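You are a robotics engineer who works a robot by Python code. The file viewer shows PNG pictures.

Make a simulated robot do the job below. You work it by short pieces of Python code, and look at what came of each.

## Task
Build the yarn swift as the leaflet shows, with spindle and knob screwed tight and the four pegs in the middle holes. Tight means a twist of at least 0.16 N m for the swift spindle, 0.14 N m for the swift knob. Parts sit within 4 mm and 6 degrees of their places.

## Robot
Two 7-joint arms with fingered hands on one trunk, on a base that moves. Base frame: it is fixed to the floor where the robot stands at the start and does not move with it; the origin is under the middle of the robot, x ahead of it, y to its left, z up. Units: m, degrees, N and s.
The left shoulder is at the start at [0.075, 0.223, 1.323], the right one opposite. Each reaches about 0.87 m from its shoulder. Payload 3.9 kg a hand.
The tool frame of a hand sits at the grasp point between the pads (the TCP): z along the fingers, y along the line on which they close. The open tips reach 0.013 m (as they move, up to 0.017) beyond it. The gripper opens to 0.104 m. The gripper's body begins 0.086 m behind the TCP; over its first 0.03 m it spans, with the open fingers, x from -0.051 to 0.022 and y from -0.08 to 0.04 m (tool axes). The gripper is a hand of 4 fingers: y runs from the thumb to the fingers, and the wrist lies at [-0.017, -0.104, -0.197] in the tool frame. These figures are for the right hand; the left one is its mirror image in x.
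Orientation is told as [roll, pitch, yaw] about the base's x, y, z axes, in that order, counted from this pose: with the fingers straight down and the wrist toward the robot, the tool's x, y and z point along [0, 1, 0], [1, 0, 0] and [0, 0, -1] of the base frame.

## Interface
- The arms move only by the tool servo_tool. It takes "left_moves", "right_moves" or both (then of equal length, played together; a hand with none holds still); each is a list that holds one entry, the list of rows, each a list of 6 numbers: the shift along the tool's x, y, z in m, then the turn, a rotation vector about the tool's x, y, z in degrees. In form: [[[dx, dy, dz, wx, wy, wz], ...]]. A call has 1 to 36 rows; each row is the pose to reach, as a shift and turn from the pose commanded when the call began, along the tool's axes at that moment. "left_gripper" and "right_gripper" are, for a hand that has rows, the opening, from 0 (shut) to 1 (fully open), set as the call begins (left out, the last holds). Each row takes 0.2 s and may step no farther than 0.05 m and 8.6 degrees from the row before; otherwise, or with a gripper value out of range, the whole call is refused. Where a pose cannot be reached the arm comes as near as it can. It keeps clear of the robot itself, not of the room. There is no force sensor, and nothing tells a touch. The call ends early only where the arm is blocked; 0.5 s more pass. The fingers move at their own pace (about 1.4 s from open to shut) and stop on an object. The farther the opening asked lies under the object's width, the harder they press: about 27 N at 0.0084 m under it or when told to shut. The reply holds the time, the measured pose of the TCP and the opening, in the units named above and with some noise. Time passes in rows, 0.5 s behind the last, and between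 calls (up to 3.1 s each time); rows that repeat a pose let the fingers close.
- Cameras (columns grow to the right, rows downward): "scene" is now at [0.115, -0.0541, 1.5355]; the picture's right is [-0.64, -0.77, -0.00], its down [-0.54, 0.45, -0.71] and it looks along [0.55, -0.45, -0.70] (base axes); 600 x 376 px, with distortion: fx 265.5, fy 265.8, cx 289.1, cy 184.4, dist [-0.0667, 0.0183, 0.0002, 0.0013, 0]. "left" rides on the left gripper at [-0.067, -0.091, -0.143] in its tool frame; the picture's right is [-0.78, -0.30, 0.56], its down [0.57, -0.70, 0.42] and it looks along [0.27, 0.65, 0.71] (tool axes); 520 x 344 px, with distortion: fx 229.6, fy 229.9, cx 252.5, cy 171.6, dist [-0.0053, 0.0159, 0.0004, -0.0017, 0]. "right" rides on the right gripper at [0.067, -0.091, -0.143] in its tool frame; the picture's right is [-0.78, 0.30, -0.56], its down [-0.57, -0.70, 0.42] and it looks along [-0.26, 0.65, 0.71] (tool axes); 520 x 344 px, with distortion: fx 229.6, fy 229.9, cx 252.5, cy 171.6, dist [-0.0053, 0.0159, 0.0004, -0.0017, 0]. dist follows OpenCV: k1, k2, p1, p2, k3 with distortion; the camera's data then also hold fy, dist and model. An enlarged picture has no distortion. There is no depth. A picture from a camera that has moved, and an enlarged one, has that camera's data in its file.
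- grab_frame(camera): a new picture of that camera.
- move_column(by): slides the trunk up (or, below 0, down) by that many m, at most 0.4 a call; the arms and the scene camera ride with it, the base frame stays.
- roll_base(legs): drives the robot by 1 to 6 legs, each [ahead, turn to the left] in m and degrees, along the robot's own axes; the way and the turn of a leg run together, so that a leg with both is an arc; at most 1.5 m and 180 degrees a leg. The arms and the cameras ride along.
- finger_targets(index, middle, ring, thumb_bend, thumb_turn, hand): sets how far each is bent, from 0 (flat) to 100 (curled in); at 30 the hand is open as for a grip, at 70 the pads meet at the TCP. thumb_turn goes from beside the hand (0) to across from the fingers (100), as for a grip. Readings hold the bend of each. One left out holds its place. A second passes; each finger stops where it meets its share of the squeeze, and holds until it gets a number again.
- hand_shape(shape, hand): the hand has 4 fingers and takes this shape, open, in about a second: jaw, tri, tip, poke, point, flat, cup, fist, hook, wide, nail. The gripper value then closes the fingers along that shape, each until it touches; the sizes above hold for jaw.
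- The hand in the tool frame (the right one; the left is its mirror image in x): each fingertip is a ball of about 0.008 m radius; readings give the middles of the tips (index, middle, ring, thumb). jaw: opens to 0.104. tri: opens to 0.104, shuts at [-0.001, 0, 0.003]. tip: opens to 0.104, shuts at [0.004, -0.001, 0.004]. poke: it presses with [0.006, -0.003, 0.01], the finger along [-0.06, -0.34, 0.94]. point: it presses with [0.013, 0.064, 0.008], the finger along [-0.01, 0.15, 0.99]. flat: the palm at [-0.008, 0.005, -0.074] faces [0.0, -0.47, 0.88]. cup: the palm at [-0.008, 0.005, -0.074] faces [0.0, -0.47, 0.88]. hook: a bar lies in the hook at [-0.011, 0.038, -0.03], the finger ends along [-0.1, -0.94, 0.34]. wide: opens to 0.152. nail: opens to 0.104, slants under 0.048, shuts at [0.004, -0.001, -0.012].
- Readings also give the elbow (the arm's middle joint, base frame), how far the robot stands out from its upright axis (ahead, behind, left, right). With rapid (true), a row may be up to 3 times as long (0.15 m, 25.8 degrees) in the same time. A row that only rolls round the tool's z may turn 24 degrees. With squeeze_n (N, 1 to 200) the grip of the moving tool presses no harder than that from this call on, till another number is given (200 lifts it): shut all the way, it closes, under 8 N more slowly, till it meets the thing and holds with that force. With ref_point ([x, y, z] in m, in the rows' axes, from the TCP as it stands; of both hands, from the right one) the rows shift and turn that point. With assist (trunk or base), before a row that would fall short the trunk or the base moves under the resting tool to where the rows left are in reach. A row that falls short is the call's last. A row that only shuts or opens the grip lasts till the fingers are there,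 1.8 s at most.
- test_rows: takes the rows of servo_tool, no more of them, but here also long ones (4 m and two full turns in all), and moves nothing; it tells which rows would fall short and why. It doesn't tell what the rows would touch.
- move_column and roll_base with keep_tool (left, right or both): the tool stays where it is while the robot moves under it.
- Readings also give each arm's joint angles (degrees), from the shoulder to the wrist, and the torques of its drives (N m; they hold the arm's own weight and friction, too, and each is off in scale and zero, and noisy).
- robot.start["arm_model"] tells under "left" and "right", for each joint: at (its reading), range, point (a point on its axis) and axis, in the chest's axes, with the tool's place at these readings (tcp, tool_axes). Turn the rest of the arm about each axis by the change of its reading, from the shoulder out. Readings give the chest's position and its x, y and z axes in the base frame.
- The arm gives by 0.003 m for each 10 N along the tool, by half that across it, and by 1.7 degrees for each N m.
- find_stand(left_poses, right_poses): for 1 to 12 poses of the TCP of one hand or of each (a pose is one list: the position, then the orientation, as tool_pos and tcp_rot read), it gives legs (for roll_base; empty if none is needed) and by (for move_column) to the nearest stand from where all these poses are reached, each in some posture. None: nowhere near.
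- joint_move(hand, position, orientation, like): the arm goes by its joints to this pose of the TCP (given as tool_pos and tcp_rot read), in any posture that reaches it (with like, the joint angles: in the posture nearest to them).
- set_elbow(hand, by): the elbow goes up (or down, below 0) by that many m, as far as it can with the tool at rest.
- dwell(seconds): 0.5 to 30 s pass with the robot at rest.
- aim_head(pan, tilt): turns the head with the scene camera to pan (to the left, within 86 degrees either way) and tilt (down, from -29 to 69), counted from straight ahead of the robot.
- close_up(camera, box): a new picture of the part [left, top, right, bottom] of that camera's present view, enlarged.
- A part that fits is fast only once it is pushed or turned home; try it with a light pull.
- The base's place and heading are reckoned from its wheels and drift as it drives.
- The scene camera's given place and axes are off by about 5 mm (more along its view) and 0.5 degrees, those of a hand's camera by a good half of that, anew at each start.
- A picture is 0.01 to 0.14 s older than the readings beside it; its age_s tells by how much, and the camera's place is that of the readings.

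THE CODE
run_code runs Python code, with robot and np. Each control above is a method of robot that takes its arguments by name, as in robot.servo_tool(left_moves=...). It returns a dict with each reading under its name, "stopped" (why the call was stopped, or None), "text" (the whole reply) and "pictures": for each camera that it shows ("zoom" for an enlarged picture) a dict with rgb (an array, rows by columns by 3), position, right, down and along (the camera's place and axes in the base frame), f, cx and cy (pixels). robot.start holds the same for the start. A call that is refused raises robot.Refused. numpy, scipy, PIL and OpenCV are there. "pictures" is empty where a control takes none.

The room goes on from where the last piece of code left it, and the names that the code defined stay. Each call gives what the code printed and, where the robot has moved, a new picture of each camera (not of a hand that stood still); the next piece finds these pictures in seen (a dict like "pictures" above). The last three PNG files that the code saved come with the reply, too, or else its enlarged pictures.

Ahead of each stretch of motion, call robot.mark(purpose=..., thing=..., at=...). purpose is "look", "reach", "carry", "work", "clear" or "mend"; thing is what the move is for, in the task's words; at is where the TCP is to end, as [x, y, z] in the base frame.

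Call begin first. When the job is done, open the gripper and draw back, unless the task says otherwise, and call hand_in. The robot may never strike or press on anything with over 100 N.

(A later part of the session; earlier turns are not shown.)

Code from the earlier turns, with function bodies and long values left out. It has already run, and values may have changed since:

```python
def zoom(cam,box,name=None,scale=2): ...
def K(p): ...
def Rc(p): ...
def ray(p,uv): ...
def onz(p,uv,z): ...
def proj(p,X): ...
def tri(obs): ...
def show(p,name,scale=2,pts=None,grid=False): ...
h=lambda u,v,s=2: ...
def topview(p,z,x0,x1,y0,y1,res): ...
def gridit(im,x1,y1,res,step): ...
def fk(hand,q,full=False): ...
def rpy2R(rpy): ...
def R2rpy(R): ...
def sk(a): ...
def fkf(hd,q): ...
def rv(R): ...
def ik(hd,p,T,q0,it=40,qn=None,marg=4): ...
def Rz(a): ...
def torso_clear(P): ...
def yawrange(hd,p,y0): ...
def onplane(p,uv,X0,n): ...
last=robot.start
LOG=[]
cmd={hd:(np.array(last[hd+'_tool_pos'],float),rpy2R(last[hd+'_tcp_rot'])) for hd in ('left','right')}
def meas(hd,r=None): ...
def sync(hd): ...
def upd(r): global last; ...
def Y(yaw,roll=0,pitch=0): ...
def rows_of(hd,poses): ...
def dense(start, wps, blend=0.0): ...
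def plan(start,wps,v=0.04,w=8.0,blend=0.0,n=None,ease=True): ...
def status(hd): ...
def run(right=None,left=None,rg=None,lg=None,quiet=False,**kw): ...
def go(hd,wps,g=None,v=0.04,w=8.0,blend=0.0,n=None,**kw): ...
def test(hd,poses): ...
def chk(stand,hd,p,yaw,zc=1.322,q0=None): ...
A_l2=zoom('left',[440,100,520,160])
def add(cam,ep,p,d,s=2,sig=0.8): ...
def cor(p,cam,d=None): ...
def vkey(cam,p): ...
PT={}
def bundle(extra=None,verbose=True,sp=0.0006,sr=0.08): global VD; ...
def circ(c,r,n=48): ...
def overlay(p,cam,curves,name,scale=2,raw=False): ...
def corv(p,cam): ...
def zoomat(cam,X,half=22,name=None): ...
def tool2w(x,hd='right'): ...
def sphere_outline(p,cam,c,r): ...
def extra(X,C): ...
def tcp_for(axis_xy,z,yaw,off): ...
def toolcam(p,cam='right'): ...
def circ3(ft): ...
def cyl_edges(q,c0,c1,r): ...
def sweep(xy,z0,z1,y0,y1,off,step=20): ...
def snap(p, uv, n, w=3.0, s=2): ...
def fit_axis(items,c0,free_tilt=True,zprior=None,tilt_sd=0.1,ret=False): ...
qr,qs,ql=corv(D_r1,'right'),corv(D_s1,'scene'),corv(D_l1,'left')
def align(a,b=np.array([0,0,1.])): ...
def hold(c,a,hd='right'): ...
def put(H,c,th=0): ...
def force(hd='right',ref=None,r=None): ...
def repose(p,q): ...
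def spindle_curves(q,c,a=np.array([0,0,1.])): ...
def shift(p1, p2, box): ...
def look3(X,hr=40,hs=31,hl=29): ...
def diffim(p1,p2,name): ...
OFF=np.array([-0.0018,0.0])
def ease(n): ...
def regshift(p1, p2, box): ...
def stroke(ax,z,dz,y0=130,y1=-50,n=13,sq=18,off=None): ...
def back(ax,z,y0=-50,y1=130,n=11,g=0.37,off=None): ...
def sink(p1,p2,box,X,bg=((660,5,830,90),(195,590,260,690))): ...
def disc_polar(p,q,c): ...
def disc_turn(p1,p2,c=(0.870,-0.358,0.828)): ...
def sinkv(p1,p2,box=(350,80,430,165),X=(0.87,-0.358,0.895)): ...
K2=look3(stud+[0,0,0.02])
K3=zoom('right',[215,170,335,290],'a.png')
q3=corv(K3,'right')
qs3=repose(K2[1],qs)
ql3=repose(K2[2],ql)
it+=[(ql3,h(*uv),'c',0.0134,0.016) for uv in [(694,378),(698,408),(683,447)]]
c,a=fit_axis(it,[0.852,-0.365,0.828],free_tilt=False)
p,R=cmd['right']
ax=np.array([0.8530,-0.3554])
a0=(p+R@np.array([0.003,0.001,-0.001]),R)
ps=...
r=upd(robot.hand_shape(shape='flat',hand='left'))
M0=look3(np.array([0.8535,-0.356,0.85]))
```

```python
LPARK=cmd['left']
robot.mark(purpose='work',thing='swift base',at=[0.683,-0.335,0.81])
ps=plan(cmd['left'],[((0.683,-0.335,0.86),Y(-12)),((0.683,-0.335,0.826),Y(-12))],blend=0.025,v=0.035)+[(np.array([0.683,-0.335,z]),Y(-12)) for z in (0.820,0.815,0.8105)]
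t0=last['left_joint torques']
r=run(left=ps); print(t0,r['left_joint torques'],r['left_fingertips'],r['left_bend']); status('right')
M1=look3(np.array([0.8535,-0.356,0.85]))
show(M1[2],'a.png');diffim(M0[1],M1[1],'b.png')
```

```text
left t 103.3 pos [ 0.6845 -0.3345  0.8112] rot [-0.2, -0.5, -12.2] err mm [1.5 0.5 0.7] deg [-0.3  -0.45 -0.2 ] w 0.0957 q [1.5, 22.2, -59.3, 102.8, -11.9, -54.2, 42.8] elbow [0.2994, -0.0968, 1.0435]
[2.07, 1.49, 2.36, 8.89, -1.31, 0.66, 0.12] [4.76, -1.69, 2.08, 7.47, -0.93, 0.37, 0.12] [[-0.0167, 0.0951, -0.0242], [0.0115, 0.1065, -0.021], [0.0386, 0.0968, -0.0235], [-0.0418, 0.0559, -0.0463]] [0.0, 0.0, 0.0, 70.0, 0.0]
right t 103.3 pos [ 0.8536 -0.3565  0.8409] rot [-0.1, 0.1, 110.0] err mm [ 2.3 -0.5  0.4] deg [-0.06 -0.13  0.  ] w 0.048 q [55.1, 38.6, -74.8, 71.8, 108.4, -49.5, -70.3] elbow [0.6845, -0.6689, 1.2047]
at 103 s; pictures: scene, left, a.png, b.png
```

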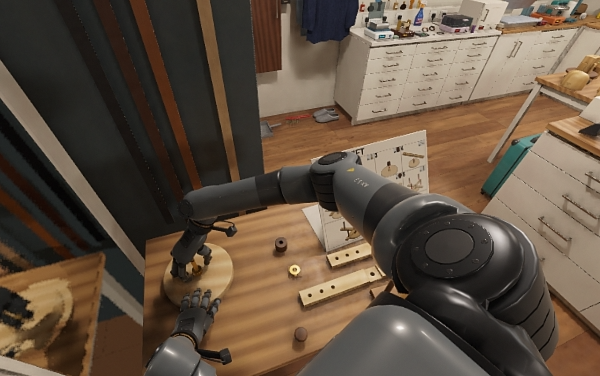

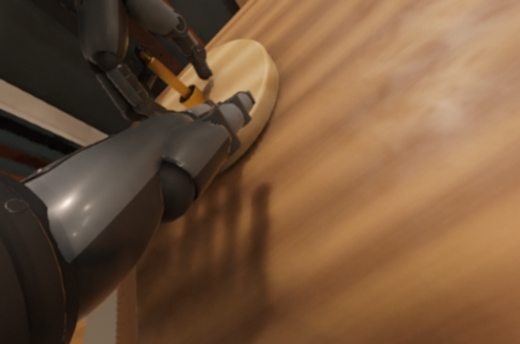

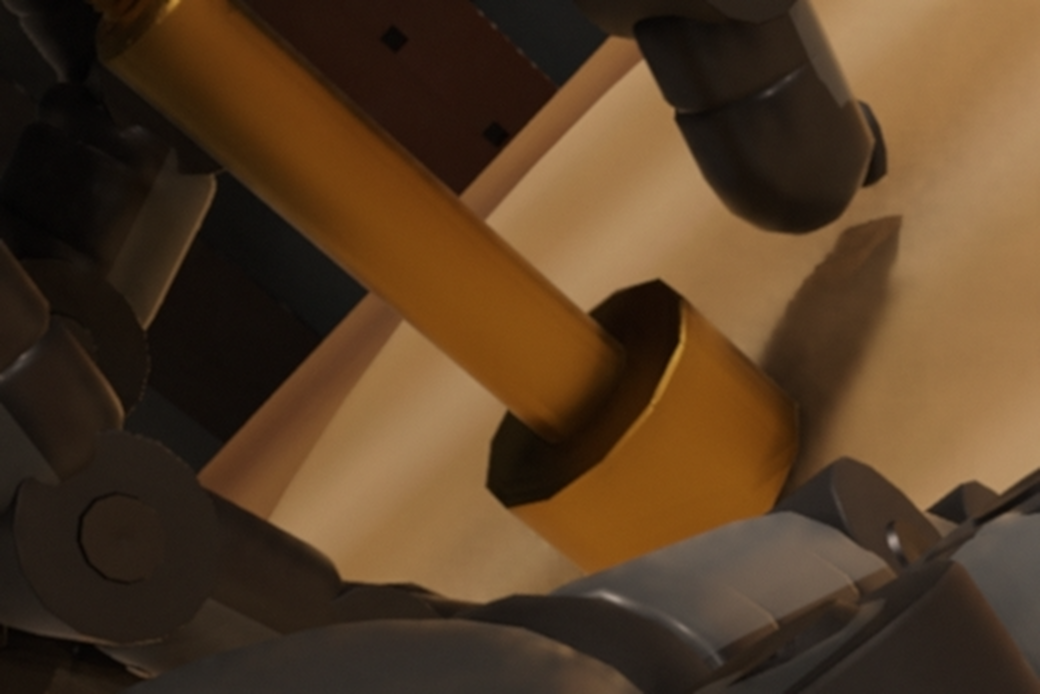

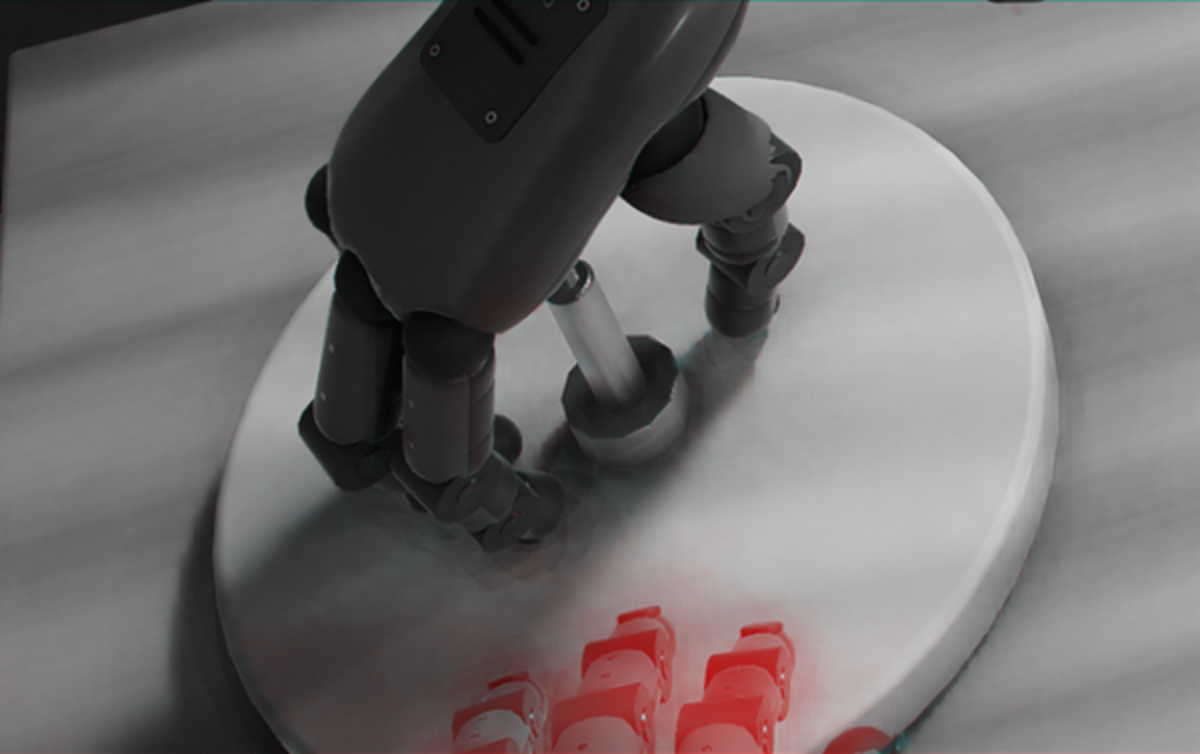

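```python
r=run(left=[(np.array([0.683,-0.335,z]),Y(-12)) for z in (0.807,0.804)]); print(r['left_joint torques'],r['left_fingertips'])
robot.mark(purpose='work',thing='swift spindle',at=[0.852,-0.3555,0.8405])
r=run(right=[cmd['right']],rg=0.0); print(r['right_fingertips'],r['right_joint torques'])
N0=look3(np.array([0.8535,-0.356,0.85]))
r=run(right=[tcp_for(ax,0.8405,y,OFF) for y in (106,101,96)]); print(r['right_fingertips'],r['right_joint torques'])
N1=look3(np.array([0.8535,-0.356,0.85]))
diffim(N0[0],N1[0],'a.png');diffim(N0[1],N1[1],'b.png');diffim(N0[2],N1[2],'c.png')
```

```text
left t 104.2 pos [ 0.6842 -0.3363  0.8062] rot [-0.2, -1.2, -11.9] err mm [ 1.2 -1.3  2.2] deg [-0.44 -1.13  0.1 ] w 0.0 q [1.0, 22.0, -59.3, 101.7, -13.3, -52.6, 43.6] elbow [0.3037, -0.0987, 1.042]
[3.09, -0.79, 1.31, 5.63, -0.21, -0.27, 0.08] [[-0.0171, 0.0953, -0.0249], [0.011, 0.1078, -0.0232], [0.039, 0.0979, -0.025], [-0.0418, 0.0559, -0.0463]]
right t 106.1 pos [ 0.8534 -0.3563  0.8409] rot [-0.1, 0.1, 110.0] err mm [ 2.1 -0.3  0.4] deg [-0.06 -0.13  0.  ] w 0.0207 q [55.1, 38.6, -74.8, 71.8, 108.4, -49.5, -70.4] elbow [0.6845, -0.6689, 1.2047]
[[0.0082, 0.0169, 0.0035], [-0.011, 0.0162, 0.0034], [-0.0296, -0.0075, -0.0556], [0.0001, -0.0185, 0.0021]] [17.1, 4.5, 7.98, 1.94, -0.13, 0.29, 0.04]
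right t 107.2 pos [ 0.8506 -0.3565  0.8403] rot [-0.1, -0.1, 96.0] err mm [-0.6 -0.9 -0.2] deg [ 0.11 -0.09 -0.  ] w 0.0179 q [54.4, 43.5, -78.8, 80.9, 100.9, -37.2, -50.6] elbow [0.6836, -0.6934, 1.2132]
[[0.0083, 0.0155, 0.002], [-0.0102, 0.0166, 0.0042], [-0.0302, -0.0054, -0.0629], [-0.0023, -0.0177, 0.001]] [18.77, 5.93, 8.94, 1.45, -0.64, 1.04, 0.12]
at 107 s; pictures: scene, right, left, a.png, b.png, c.png
```

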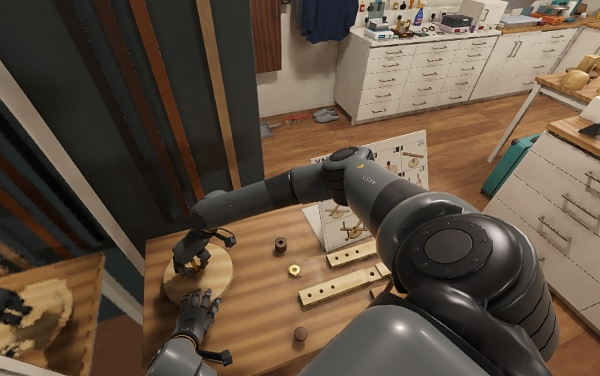

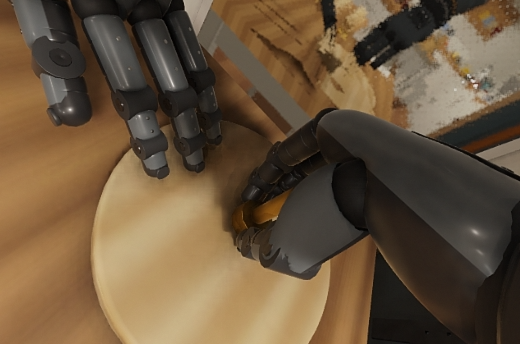

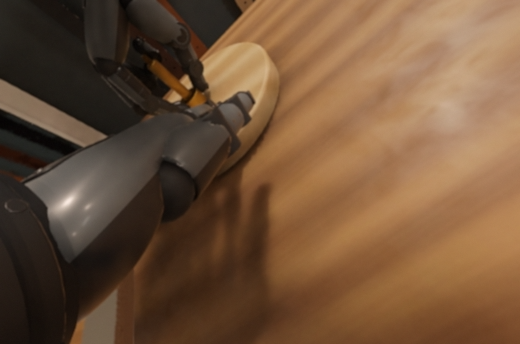

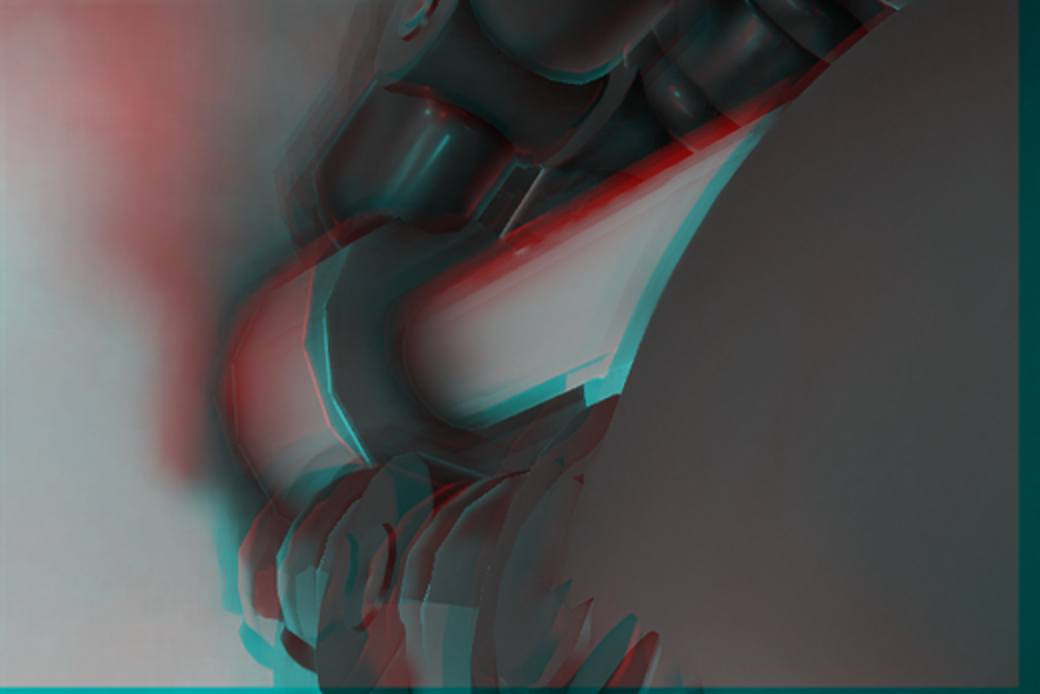

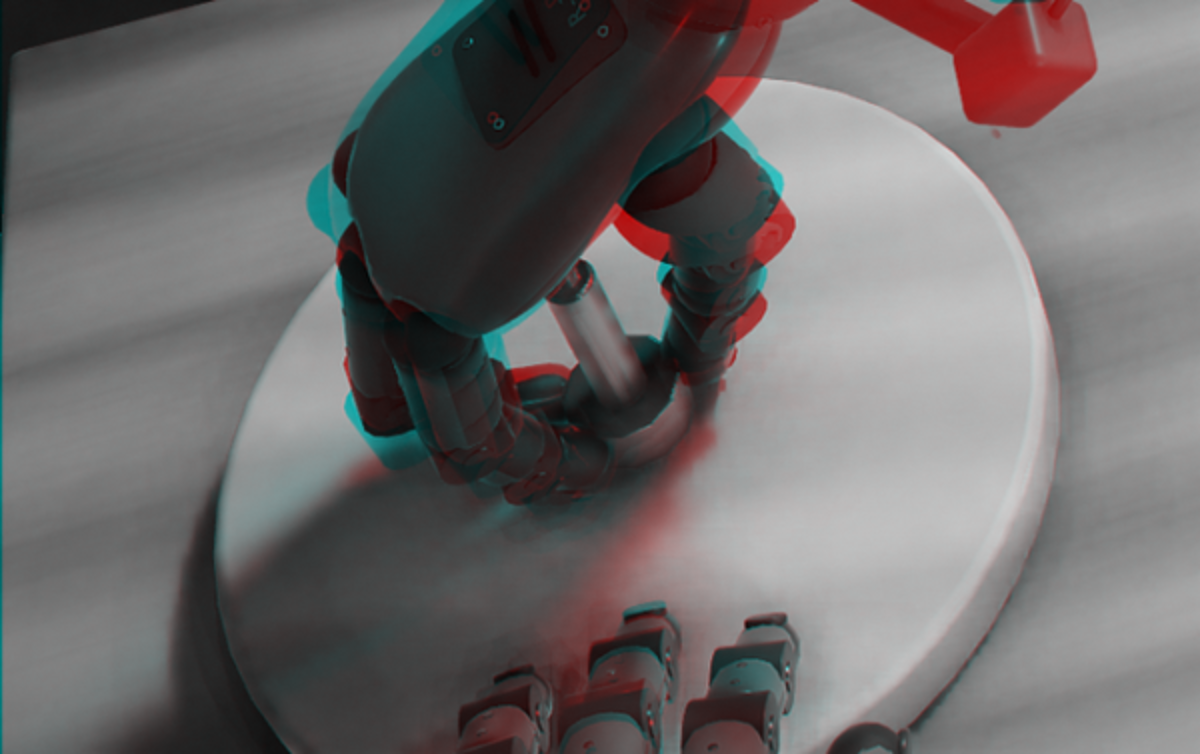

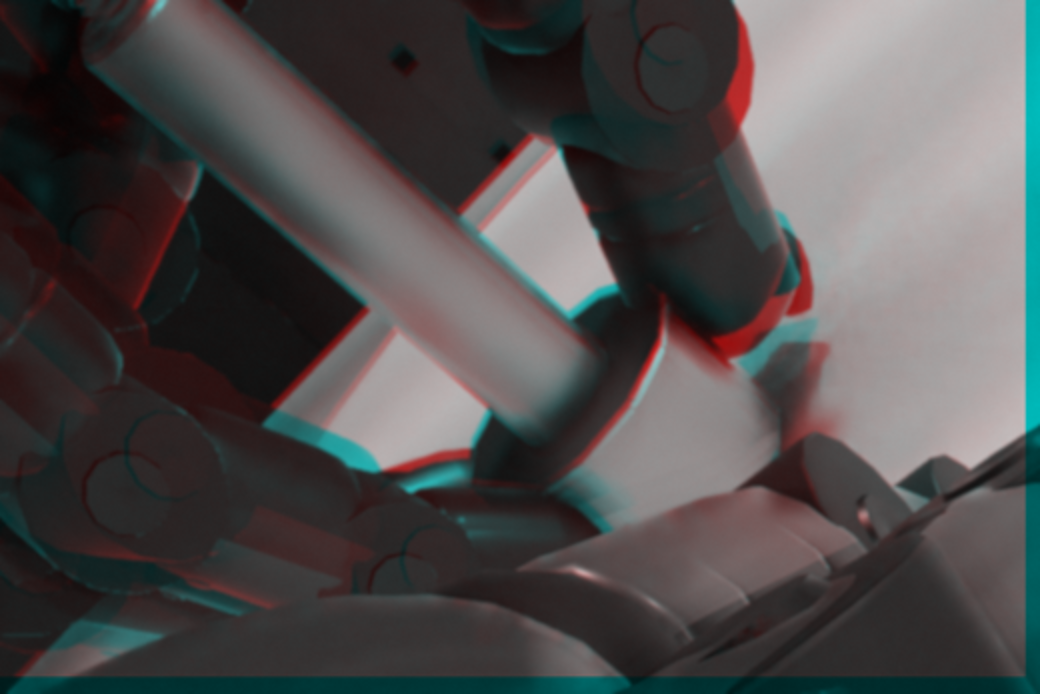

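```python
r=run(right=[tcp_for(ax,0.8405,y,OFF) for y in (92,87,82)]); print(r['right_fingertips'],r['right_joint torques'],r['left_joint torques'])
N2=look3(np.array([0.8535,-0.356,0.85]))
show(N2[0],'a.png');diffim(N1[1],N2[1],'b.png');diffim(N1[2],N2[2],'c.png')
```

```text
right t 108.4 pos [ 0.8489 -0.3546  0.8414] rot [0.0, -0.1, 82.2] err mm [-2.3  0.5  0.9] deg [ 0.1  -0.01  0.2 ] w 0.0182 q [56.4, 47.0, -87.3, 88.1, 84.8, -24.5, -21.3] elbow [0.6818, -0.7073, 1.2282]
[[0.0082, 0.0139, 0.0033], [-0.0111, 0.0158, 0.0039], [-0.03, -0.0048, -0.0641], [-0.0023, -0.0177, 0.001]] [19.0, 5.59, 10.22, 0.0, -1.08, 1.69, 0.15] [2.01, -0.23, 0.59, 4.06, 0.36, -0.89, 0.04]
at 108 s; pictures: scene, right, a.png, b.png, c.png
```

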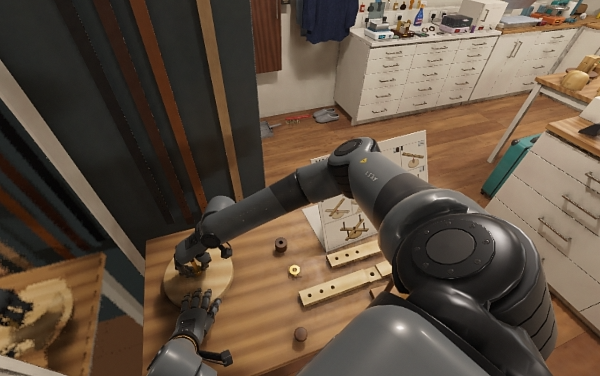

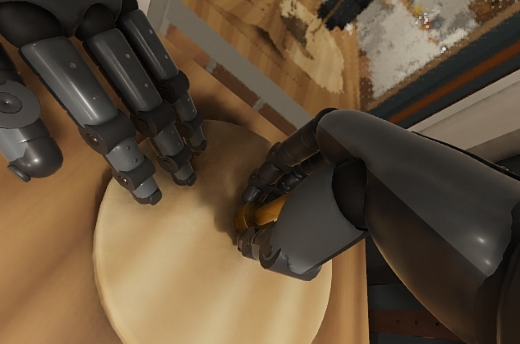

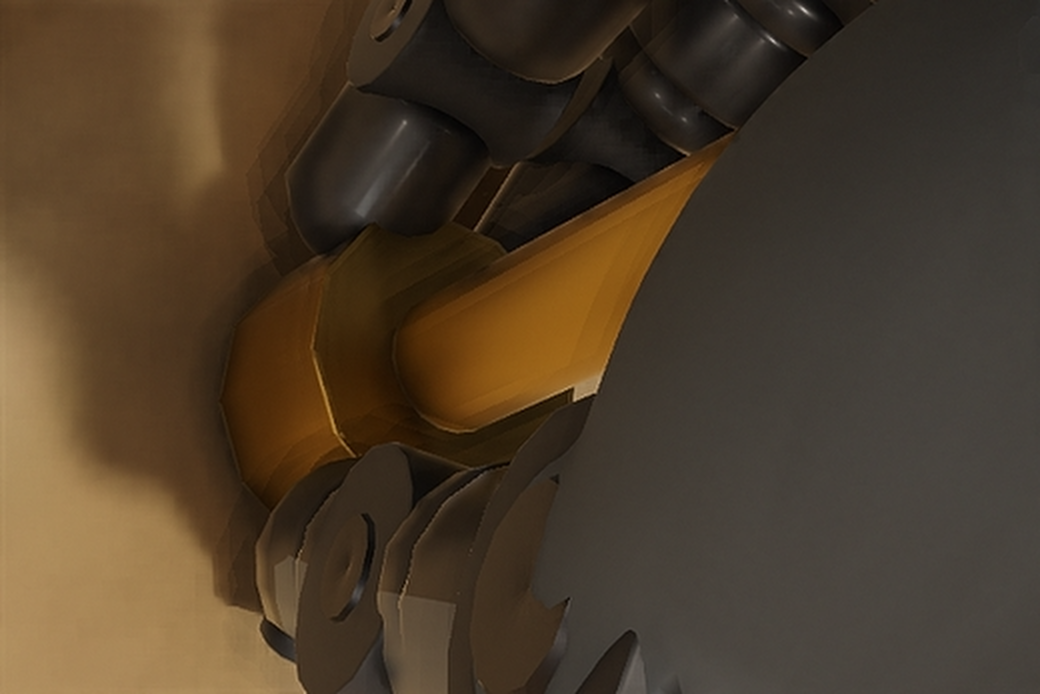

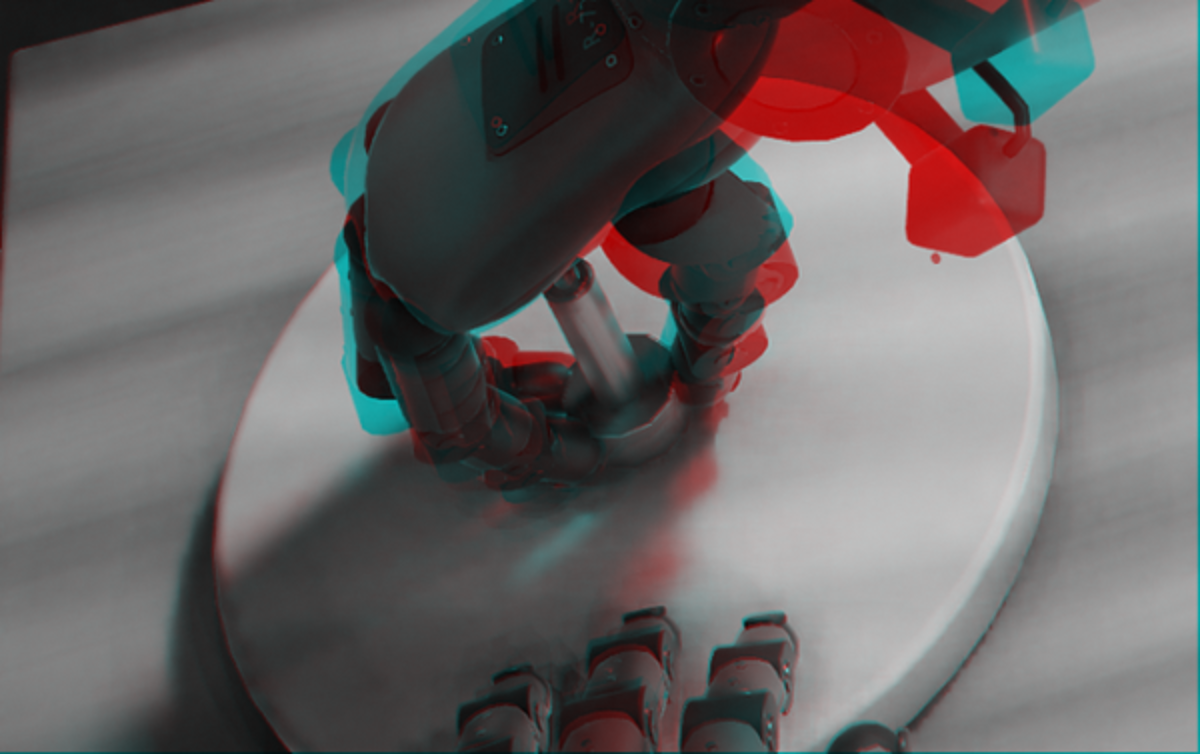

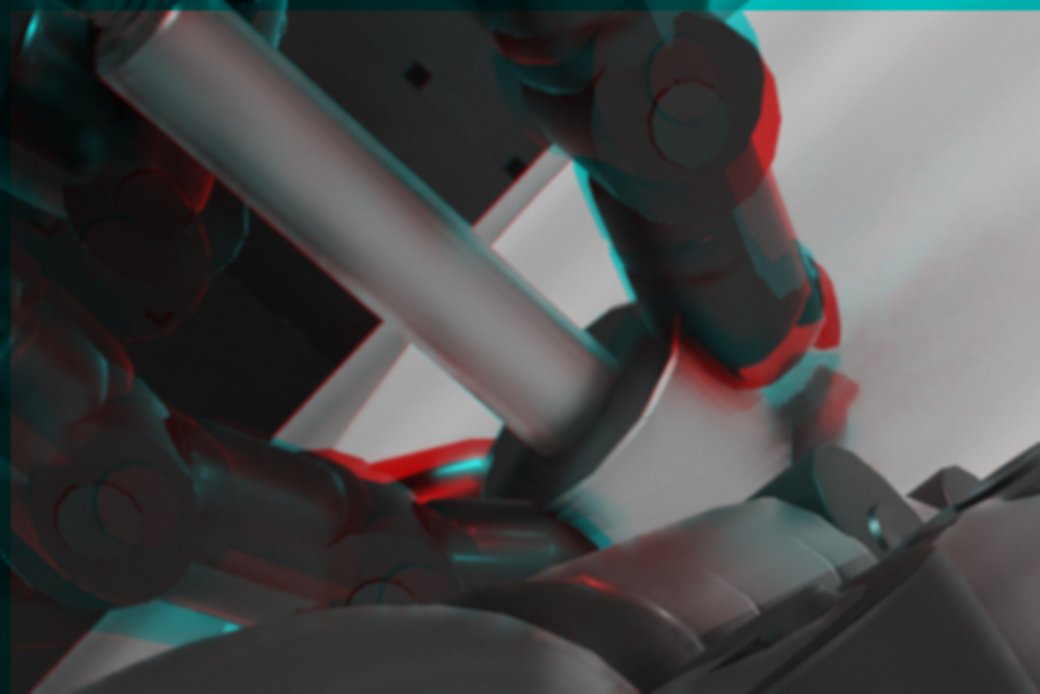

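```python
loaded=dict(last)
robot.mark(purpose='clear',thing='swift spindle',at=[0.8515,-0.355,0.93])
r=run(right=[cmd['right']],rg=0.5); free=dict(last)
def wrench(a,b,hd='right',pt=(-0.0018,0,0.004),sig=(0.8,0.8,0.5,0.5,0.15,0.15,0.035)):
    dt=np.array(a[hd+'_joint torques'])-np.array(b[hd+'_joint torques']); q=np.array(a[hd+'_joint angles'])
    x,R,P,A=fkf(hd,q); x=x+R@np.array(pt); Jv=R.T@np.cross(A,x-P).T; Jw=R.T@A.T
    M=np.vstack([Jv,Jw]).T; W=1/np.array(sig); pr=np.diag([0.02,0.02,0.02,1/0.1,1/0.1,0.01])
    Aa=np.vstack([M*W[:,None],pr]);bb=np.r_[dt*W,np.zeros(6)]; w=np.linalg.lstsq(Aa,bb,rcond=None)[0]; sd=np.sqrt(np.diag(np.linalg.inv(Aa.T@Aa)))
    print('dtau',dt,'\nF tool',np.round(w[:3],1),'+-',np.round(sd[:3],1),'T',np.round(w[3:],3),'+-',np.round(sd[3:],3),'res',np.round(dt-M@w,2))
wrench(loaded,free)
N3=look3(np.array([0.8535,-0.356,0.85]))
diffim(M1[1],N3[1],'b.png');show(N3[0],'a.png')
```

```text
right t 110.3 pos [ 0.852  -0.3552  0.8422] rot [-0.2, -0.1, 81.7] err mm [ 0.8 -0.1  1.7] deg [ 0.07 -0.21 -0.3 ] w 0.0524 q [56.4, 47.0, -87.3, 88.0, 84.0, -24.4, -20.3] elbow [0.6818, -0.7073, 1.2282]
dtau [ 2.92  1.1   1.84 -2.31 -0.56  0.92  0.09] 
F tool [-5.5  2.7  0.7] +- [0.9 1.2 1.8] T [0.013 0.004 0.335] +- [0.097 0.099 0.086] res [ 0.61 -0.33 -0.18 -0.12  0.   -0.02  0.  ]
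at 110 s; pictures: scene, right, b.png, a.png
```

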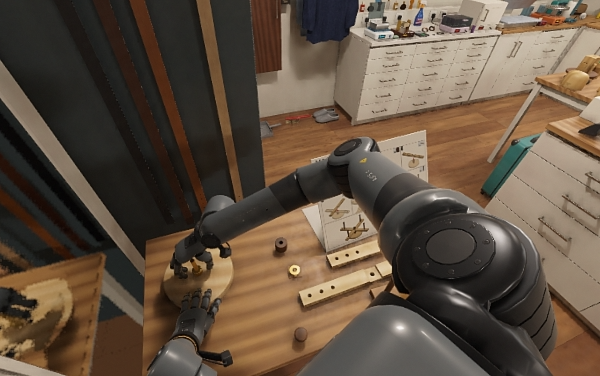

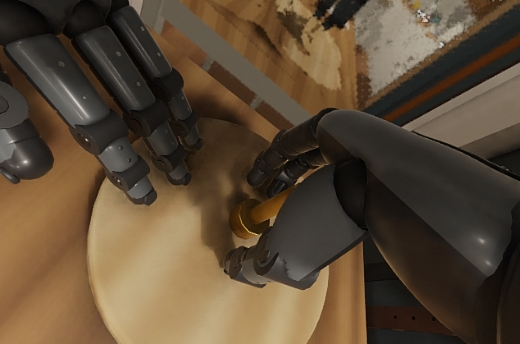

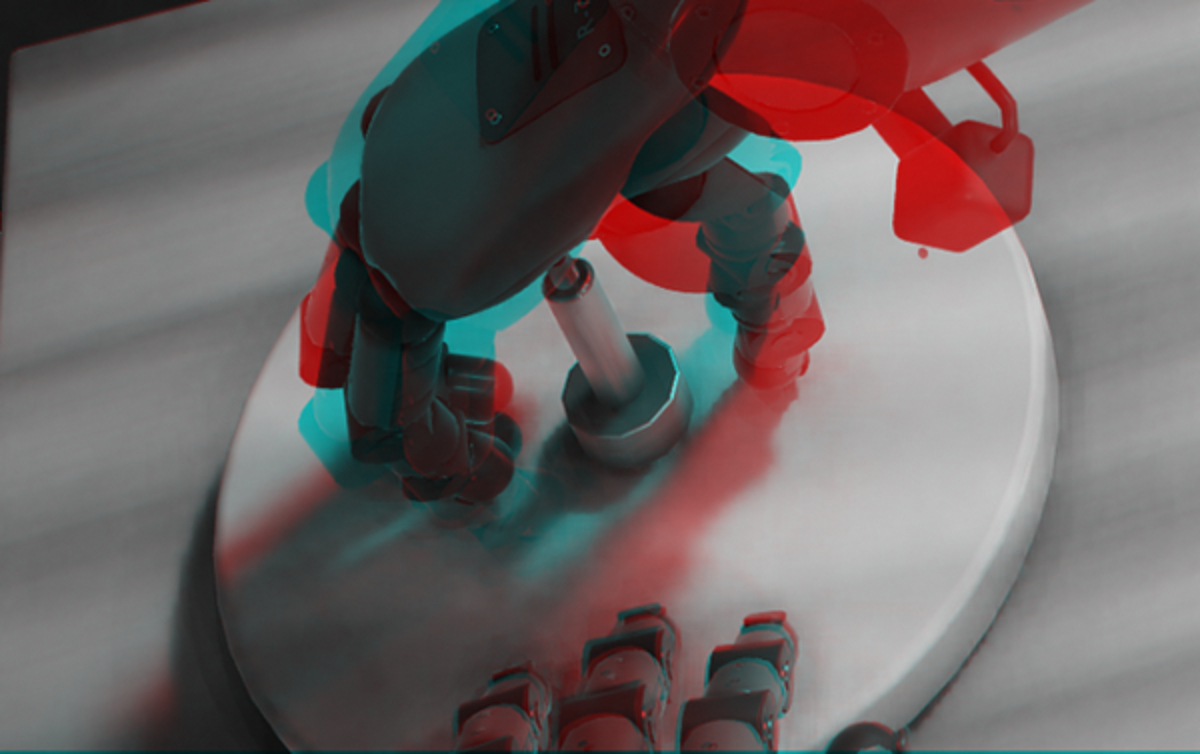

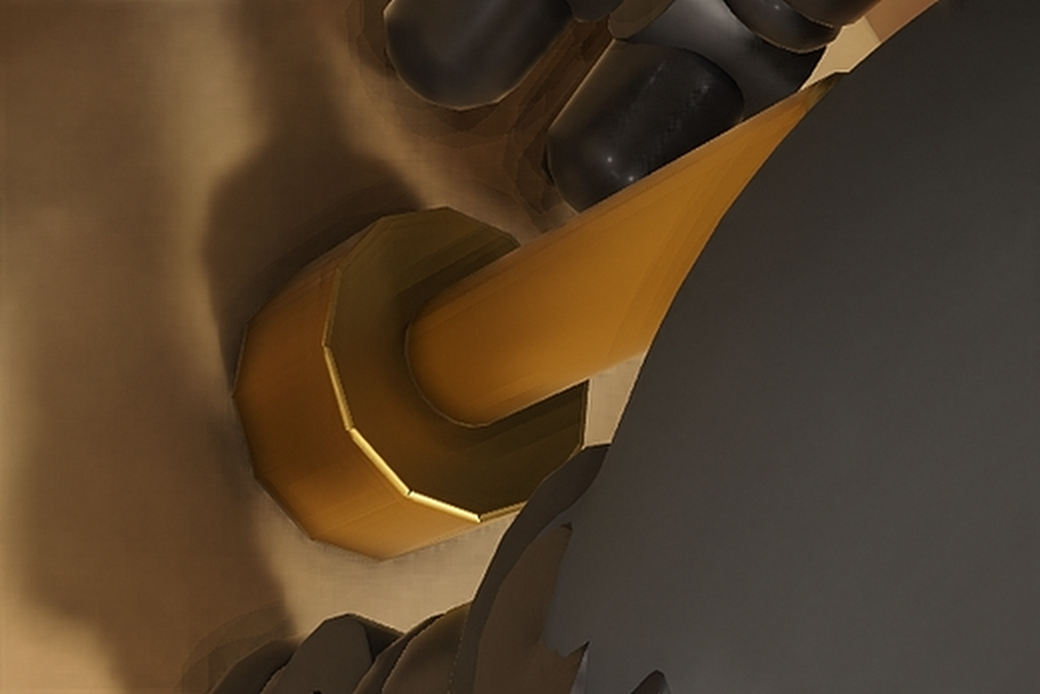

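```python
def footfit(pr,bot,top,ps=None,tops=None):
    q=corv(pr,'right'); it=[(q,h(*uv),'c',0.0137,0) for uv in bot]+[(q,h(*uv),'c',0.0134,0.016) for uv in top]
    return fit_axis(it,[0.8535,-0.356,0.8273],free_tilt=False,zprior=(0.8273,0.0002))[0]
c1=footfit(M0[0],[(248,325),(238,397),(260,477),(316,538),(388,557)],[(337,269),(328,345),(355,430),(414,495),(486,516),(550,497),(588,439),(444,209)])
c2=footfit(N3[0],[(246,324),(233,394),(254,475),(310,537),(380,560)],[(336,271),(326,346),(350,430),(408,495),(480,519),(584,446),(446,207)])
SP=np.array([0.8535,-0.3560,0.8273])
spc=PT['spacer'].copy(); print(spc)
overlay(A_l2,'left',[circ(spc,0.018),circ(spc,0.0063),circ(spc-[0,0,0.030],0.018)],'a.png')
p,R=cmd['right']
pr=plan(cmd['right'],[(p+[0,0,0.105],Y(78)),((0.84,-0.58,0.935),Y(25)),tcp_for(spc,0.885,18,OFF)],blend=0.025)
pl=plan(cmd['left'],[((0.68,-0.335,0.86),Y(-12)),((0.572,-0.274,0.93),Y(-12))],blend=0.02,n=len(pr)-4)
print(len(pr)); test('right',pr);
```

```text
axis pt [ 0.8521 -0.3564  0.8274] +- [0.15 0.18 0.22] tilt deg [-0. -0.] +- [0. 0.] res [ 0.7 -1.3 -0.7 -0.3 -0.5  2.9  1.   0.5  1.   0.7  3.   3.8  1.9 -0.  -0.   0.4]
axis pt [ 0.8517 -0.356   0.8274] +- [0.16 0.16 0.21] tilt deg [-0. -0.] +- [0. 0.] res [ 0.4 -0.8 -0.6 -0.7  0.2  1.7  0.3  0.7  0.9  1.3  4.6  3.7 -0.  -0.   0.3]
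[ 0.8402 -0.6153  0.8316]
12
every row is in reach
right fingertips at the last pose, as now bent (base frame): [[0.87, -0.594, 0.882], [0.876, -0.614, 0.882], [0.843, -0.645, 0.94], [0.807, -0.625, 0.882]]
at 110 s; pictures: scene, a.png
```

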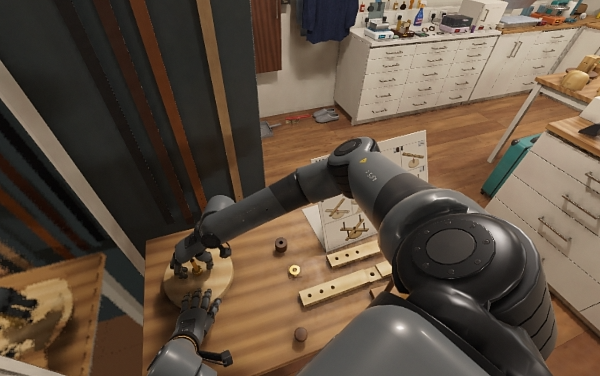

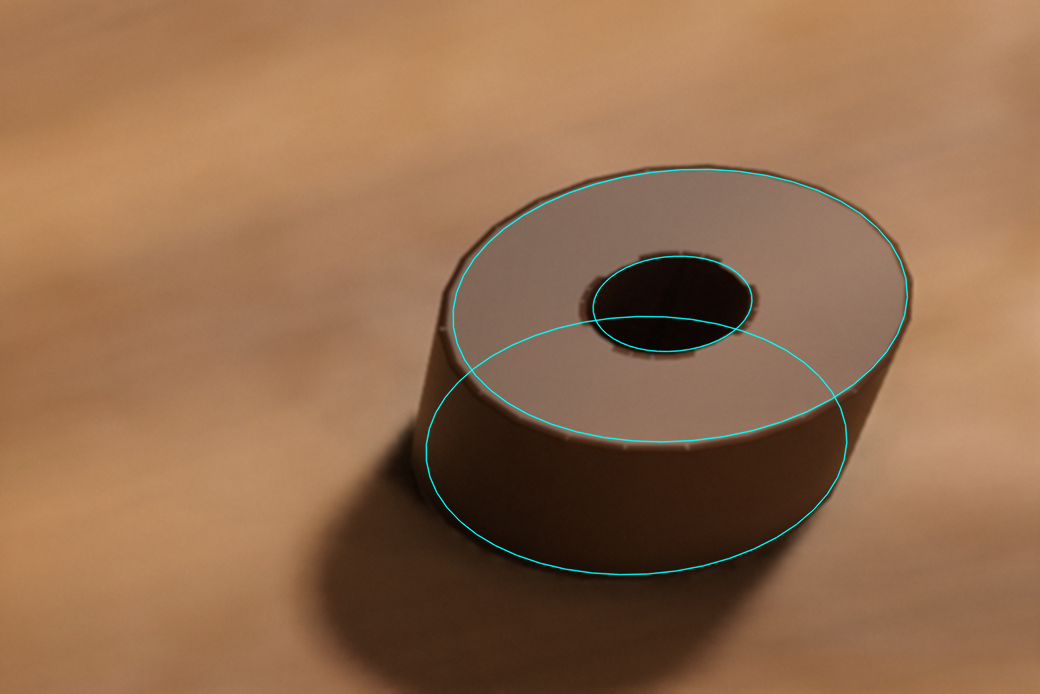

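```python
robot.mark(purpose='reach',thing='spacer',at=[0.84,-0.615,0.826])
r=run(right=pr,left=pl,rg=0.55)
r=upd(robot.hand_shape(shape='fist',hand='left')); print(r['left_fingertips'])
O_r1=zoomat('right',spc,45,'a.png'); O_s1=zoomat('scene',SP+[0,0,0.04],31,'b.png'); O_l1=zoomat('left',SP+[0,0,0.045],29,'c.png')
print(tri([(corv(O_s1,'scene'),(300,188)),(corv(O_l1,'left'),(260,173))]))
```

```text
right t 113.8 pos [ 0.8407 -0.613   0.8852] rot [-0.2, 0.0, 18.2] err mm [1.1 0.5 0.2] deg [-0.19 -0.06  0.2 ] w 0.0566 q [17.0, 82.7, -63.5, 114.0, 10.6, -31.7, 79.0] elbow [0.5417, -0.8704, 1.2704]
left t 113.8 pos [ 0.5727 -0.2749  0.9305] rot [-0.3, -0.1, -12.0] err mm [ 0.7 -0.9  0.5] deg [-0.31 -0.04 -0.  ] w 0.0 q [-14.9, 43.8, -55.8, 140.6, -12.4, -65.4, 39.9] elbow [0.1973, -0.0246, 1.1036]
[[-0.0084, -0.0053, -0.0537], [0.0109, -0.0076, -0.0527], [0.0297, -0.0101, -0.0547], [-0.0237, 0.0201, -0.0198]]
(array([ 0.8467, -0.355 ,  0.876 ]), [0.6, 0.6])
at 115 s; pictures: scene, right, left, a.png, b.png, c.png
```

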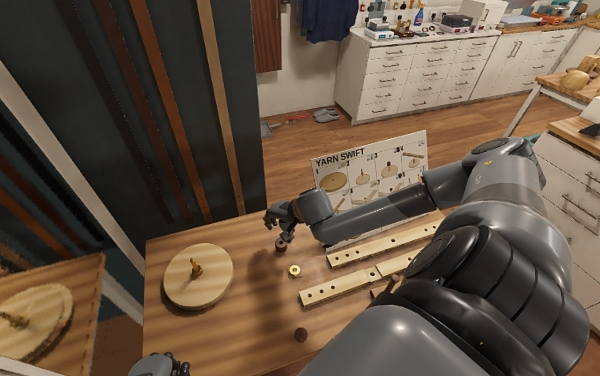

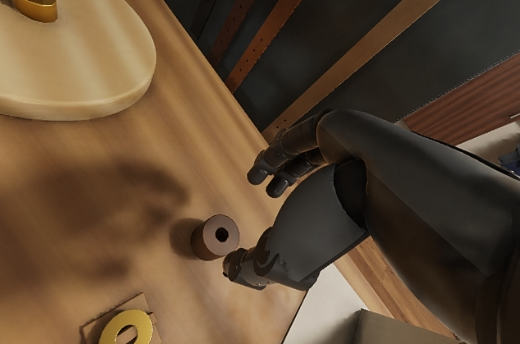

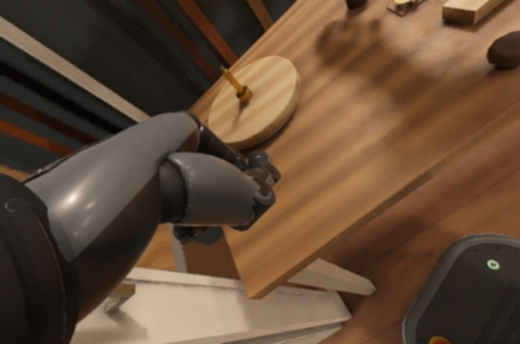

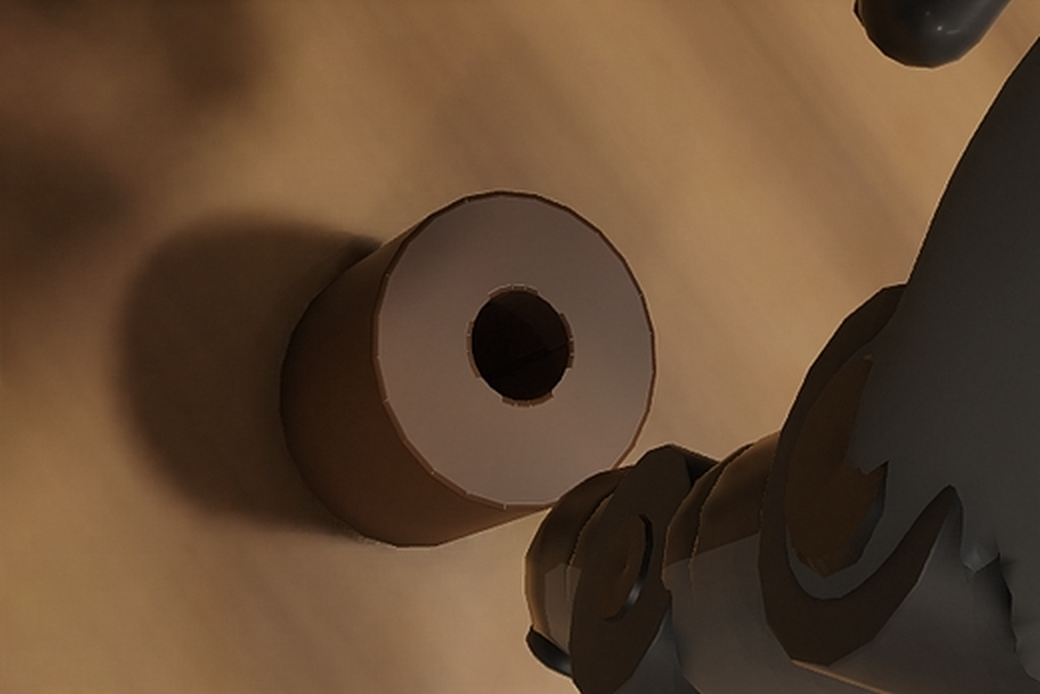

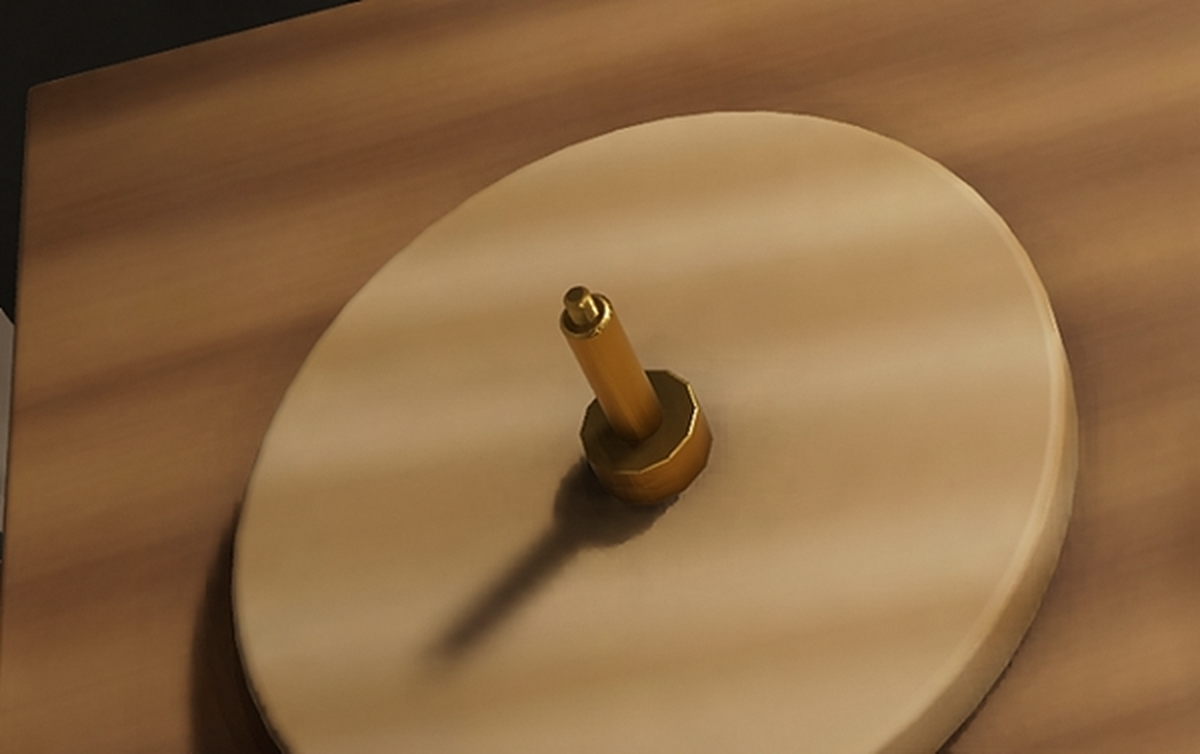

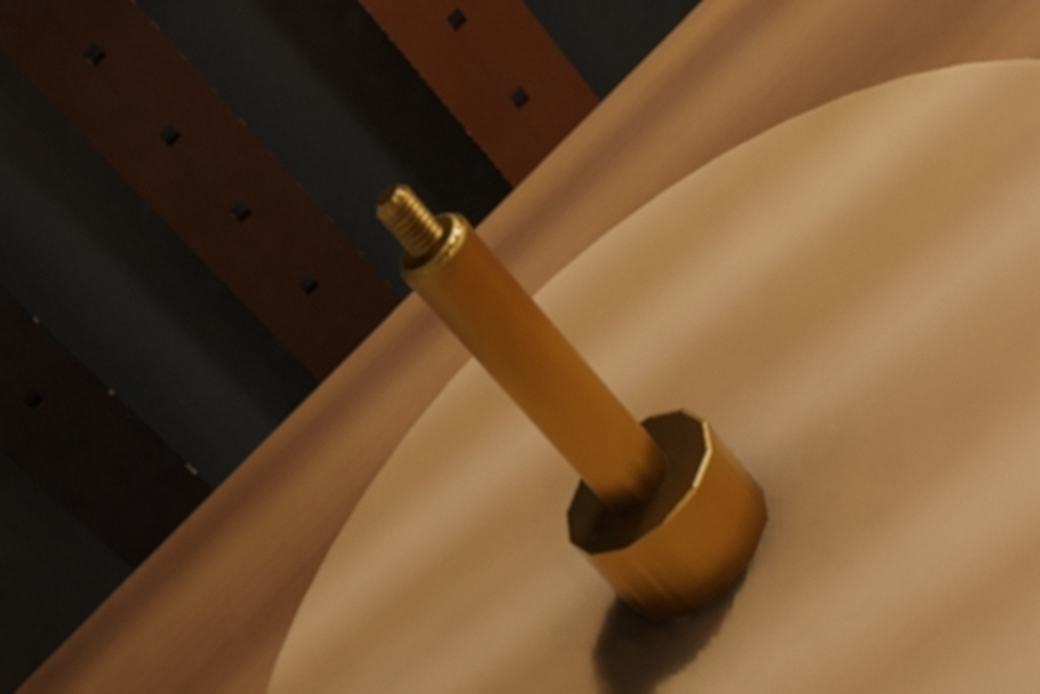

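```python
add('right',1,O_r1,{'spacer':(521,345)},sig=0.8)
add('scene',1,O_s1,{'sp2':(576,294)}); add('left',1,O_l1,{'sp2':(389,197)})
PT['sp2']=SP+[0,0,0.0747]
def extra2(X,C): return np.r_[extra(X,C),(X['sp2'][2]-X['sptip'][2]-0.0255)/0.0007]
bundle(extra2,verbose=['spacer','sp2','sptip','Lnlb'],sp=0.0008)
spc=PT['spacer'].copy()
OFFS=np.array([-0.0012,0.0008]); B0=np.array([0.0006,0.0,0.0])
g=tcp_for(spc-B0,spc[2]-0.0065,18,OFFS)
r=go('right',[g],v=0.025)
r=run(right=[g],rg=0.0,squeeze_n=12); print(r['right_fingertips'],circ3(r['right_fingertips']))
P_r1=zoomat('right',spc-[0,0,0.01],50,'a.png')
```

```text
scene [-0.1 -0.3 -7.3] [0.17 0.08 0.08] sd [2.3 2.  1.9] [0.13 0.15 0.11]
left [-1.9  1.4 -0.9] [-0.38  0.05  0.  ] sd [1.7 1.7 1.5] [0.21 0.19 0.14]
right [-1.5  0.8  6.2] [-0.27 -0.36  0.12] sd [0.7 0.7 1.3] [0.12 0.12 0.11]
odo [-0.0129  0.0028  0.004 ] Z [0.8194 0.9256] [0.0013 0.0016] rms px 0.32221626210837084
  worst scene 0 Lnotch_fl [-1.6  0.1]
  worst scene 0 Lflb [ 0.1 -1.3]
  worst right 0 sptip [1.2 0.3]
  worst right 1 sptip [ 1.  -0.2]
  worst scene 0 hfl [-0.2 -0.8]
spacer [ 0.8403 -0.6153  0.8317] [0.9 0.7 1.4]
sp2 [ 0.8535 -0.3563  0.902 ] [2.1 1.3 1.4]
sptip [ 0.6025 -0.645   0.8765] [0.7 0.7 1.3]
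Lnlb [ 0.6406 -0.5929  0.802 ] [0.7 0.7 1.3]
right t 115.8 pos [ 0.8389 -0.6152  0.8254] rot [-0.2, 0.0, 18.1] err mm [ 0.3 -0.8  0.2] deg [-0.19 -0.06  0.1 ] w 0.0566 q [13.2, 73.0, -62.9, 103.4, 3.5, -28.8, 79.7] elbow [0.5355, -0.8619, 1.2235]
right t 118.5 pos [ 0.8389 -0.6153  0.8257] rot [-0.2, 0.0, 18.0] err mm [ 0.3 -0.9  0.5] deg [-0.19 -0.06  0.  ] w 0.0 q [13.2, 73.1, -62.9, 103.4, 3.5, -28.9, 79.7] elbow [0.5384, -0.8597, 1.2202]
[[0.0071, 0.0058, 0.0044], [-0.0106, 0.0037, 0.0046], [-0.0294, -0.0078, -0.0537], [-0.0002, -0.007, 0.0029]] (array([-0.0014,  0.0022]), np.float64(0.009276716372530929))
at 119 s; pictures: scene, right, a.png
```

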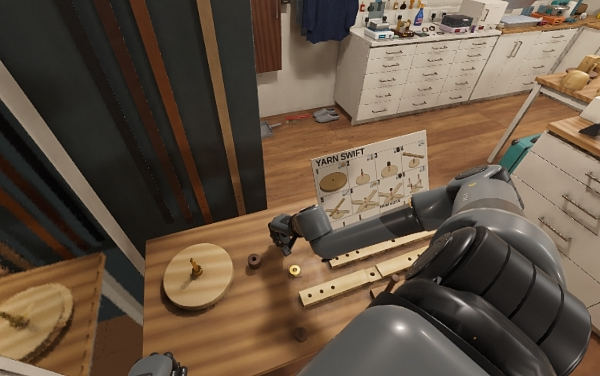

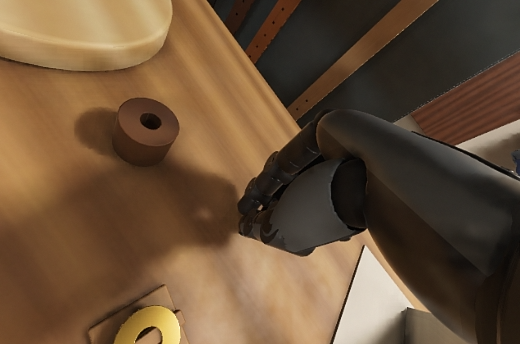

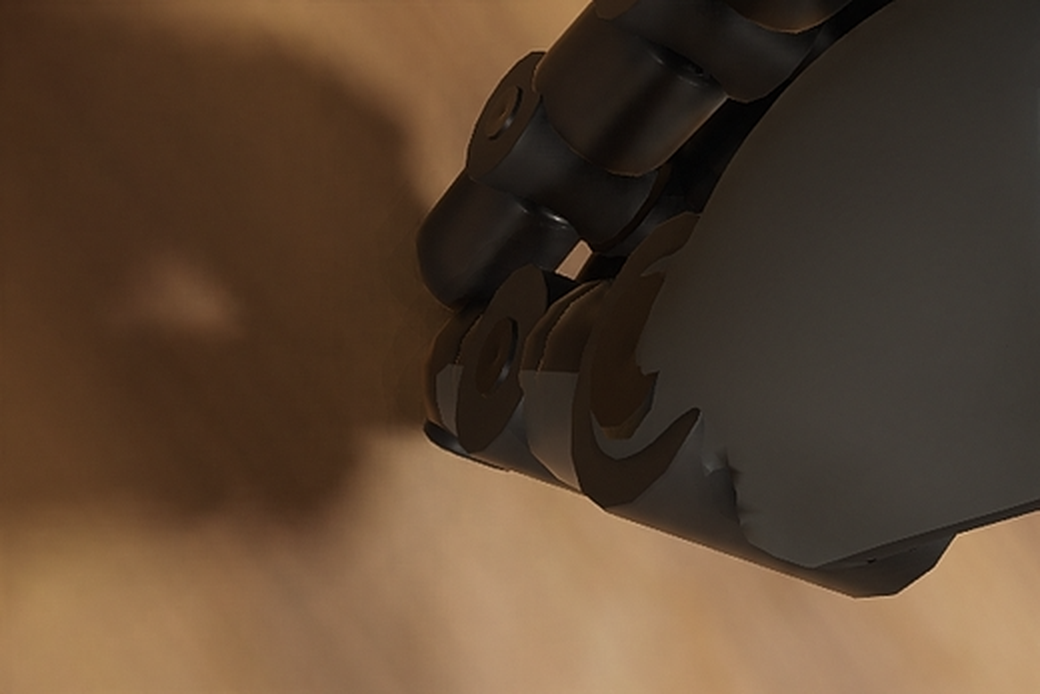

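```python
g0=onz(corv(seen['right'],'right'),(150,121),0.8317); print(g0)
Q_r1=zoomat('right',g0-[0,0,0.01],45,'a.png'); Q_s1=zoomat('scene',g0,31,'b.png')
overlay(O_r1,'right',[circ(spc,0.0187),circ(spc,0.0065),circ(spc-[0,0,0.03],0.0187)],'c.png')
```

```text
[ 0.8229 -0.5171  0.8317]
at 119 s; pictures: a.png, b.png, c.png
```

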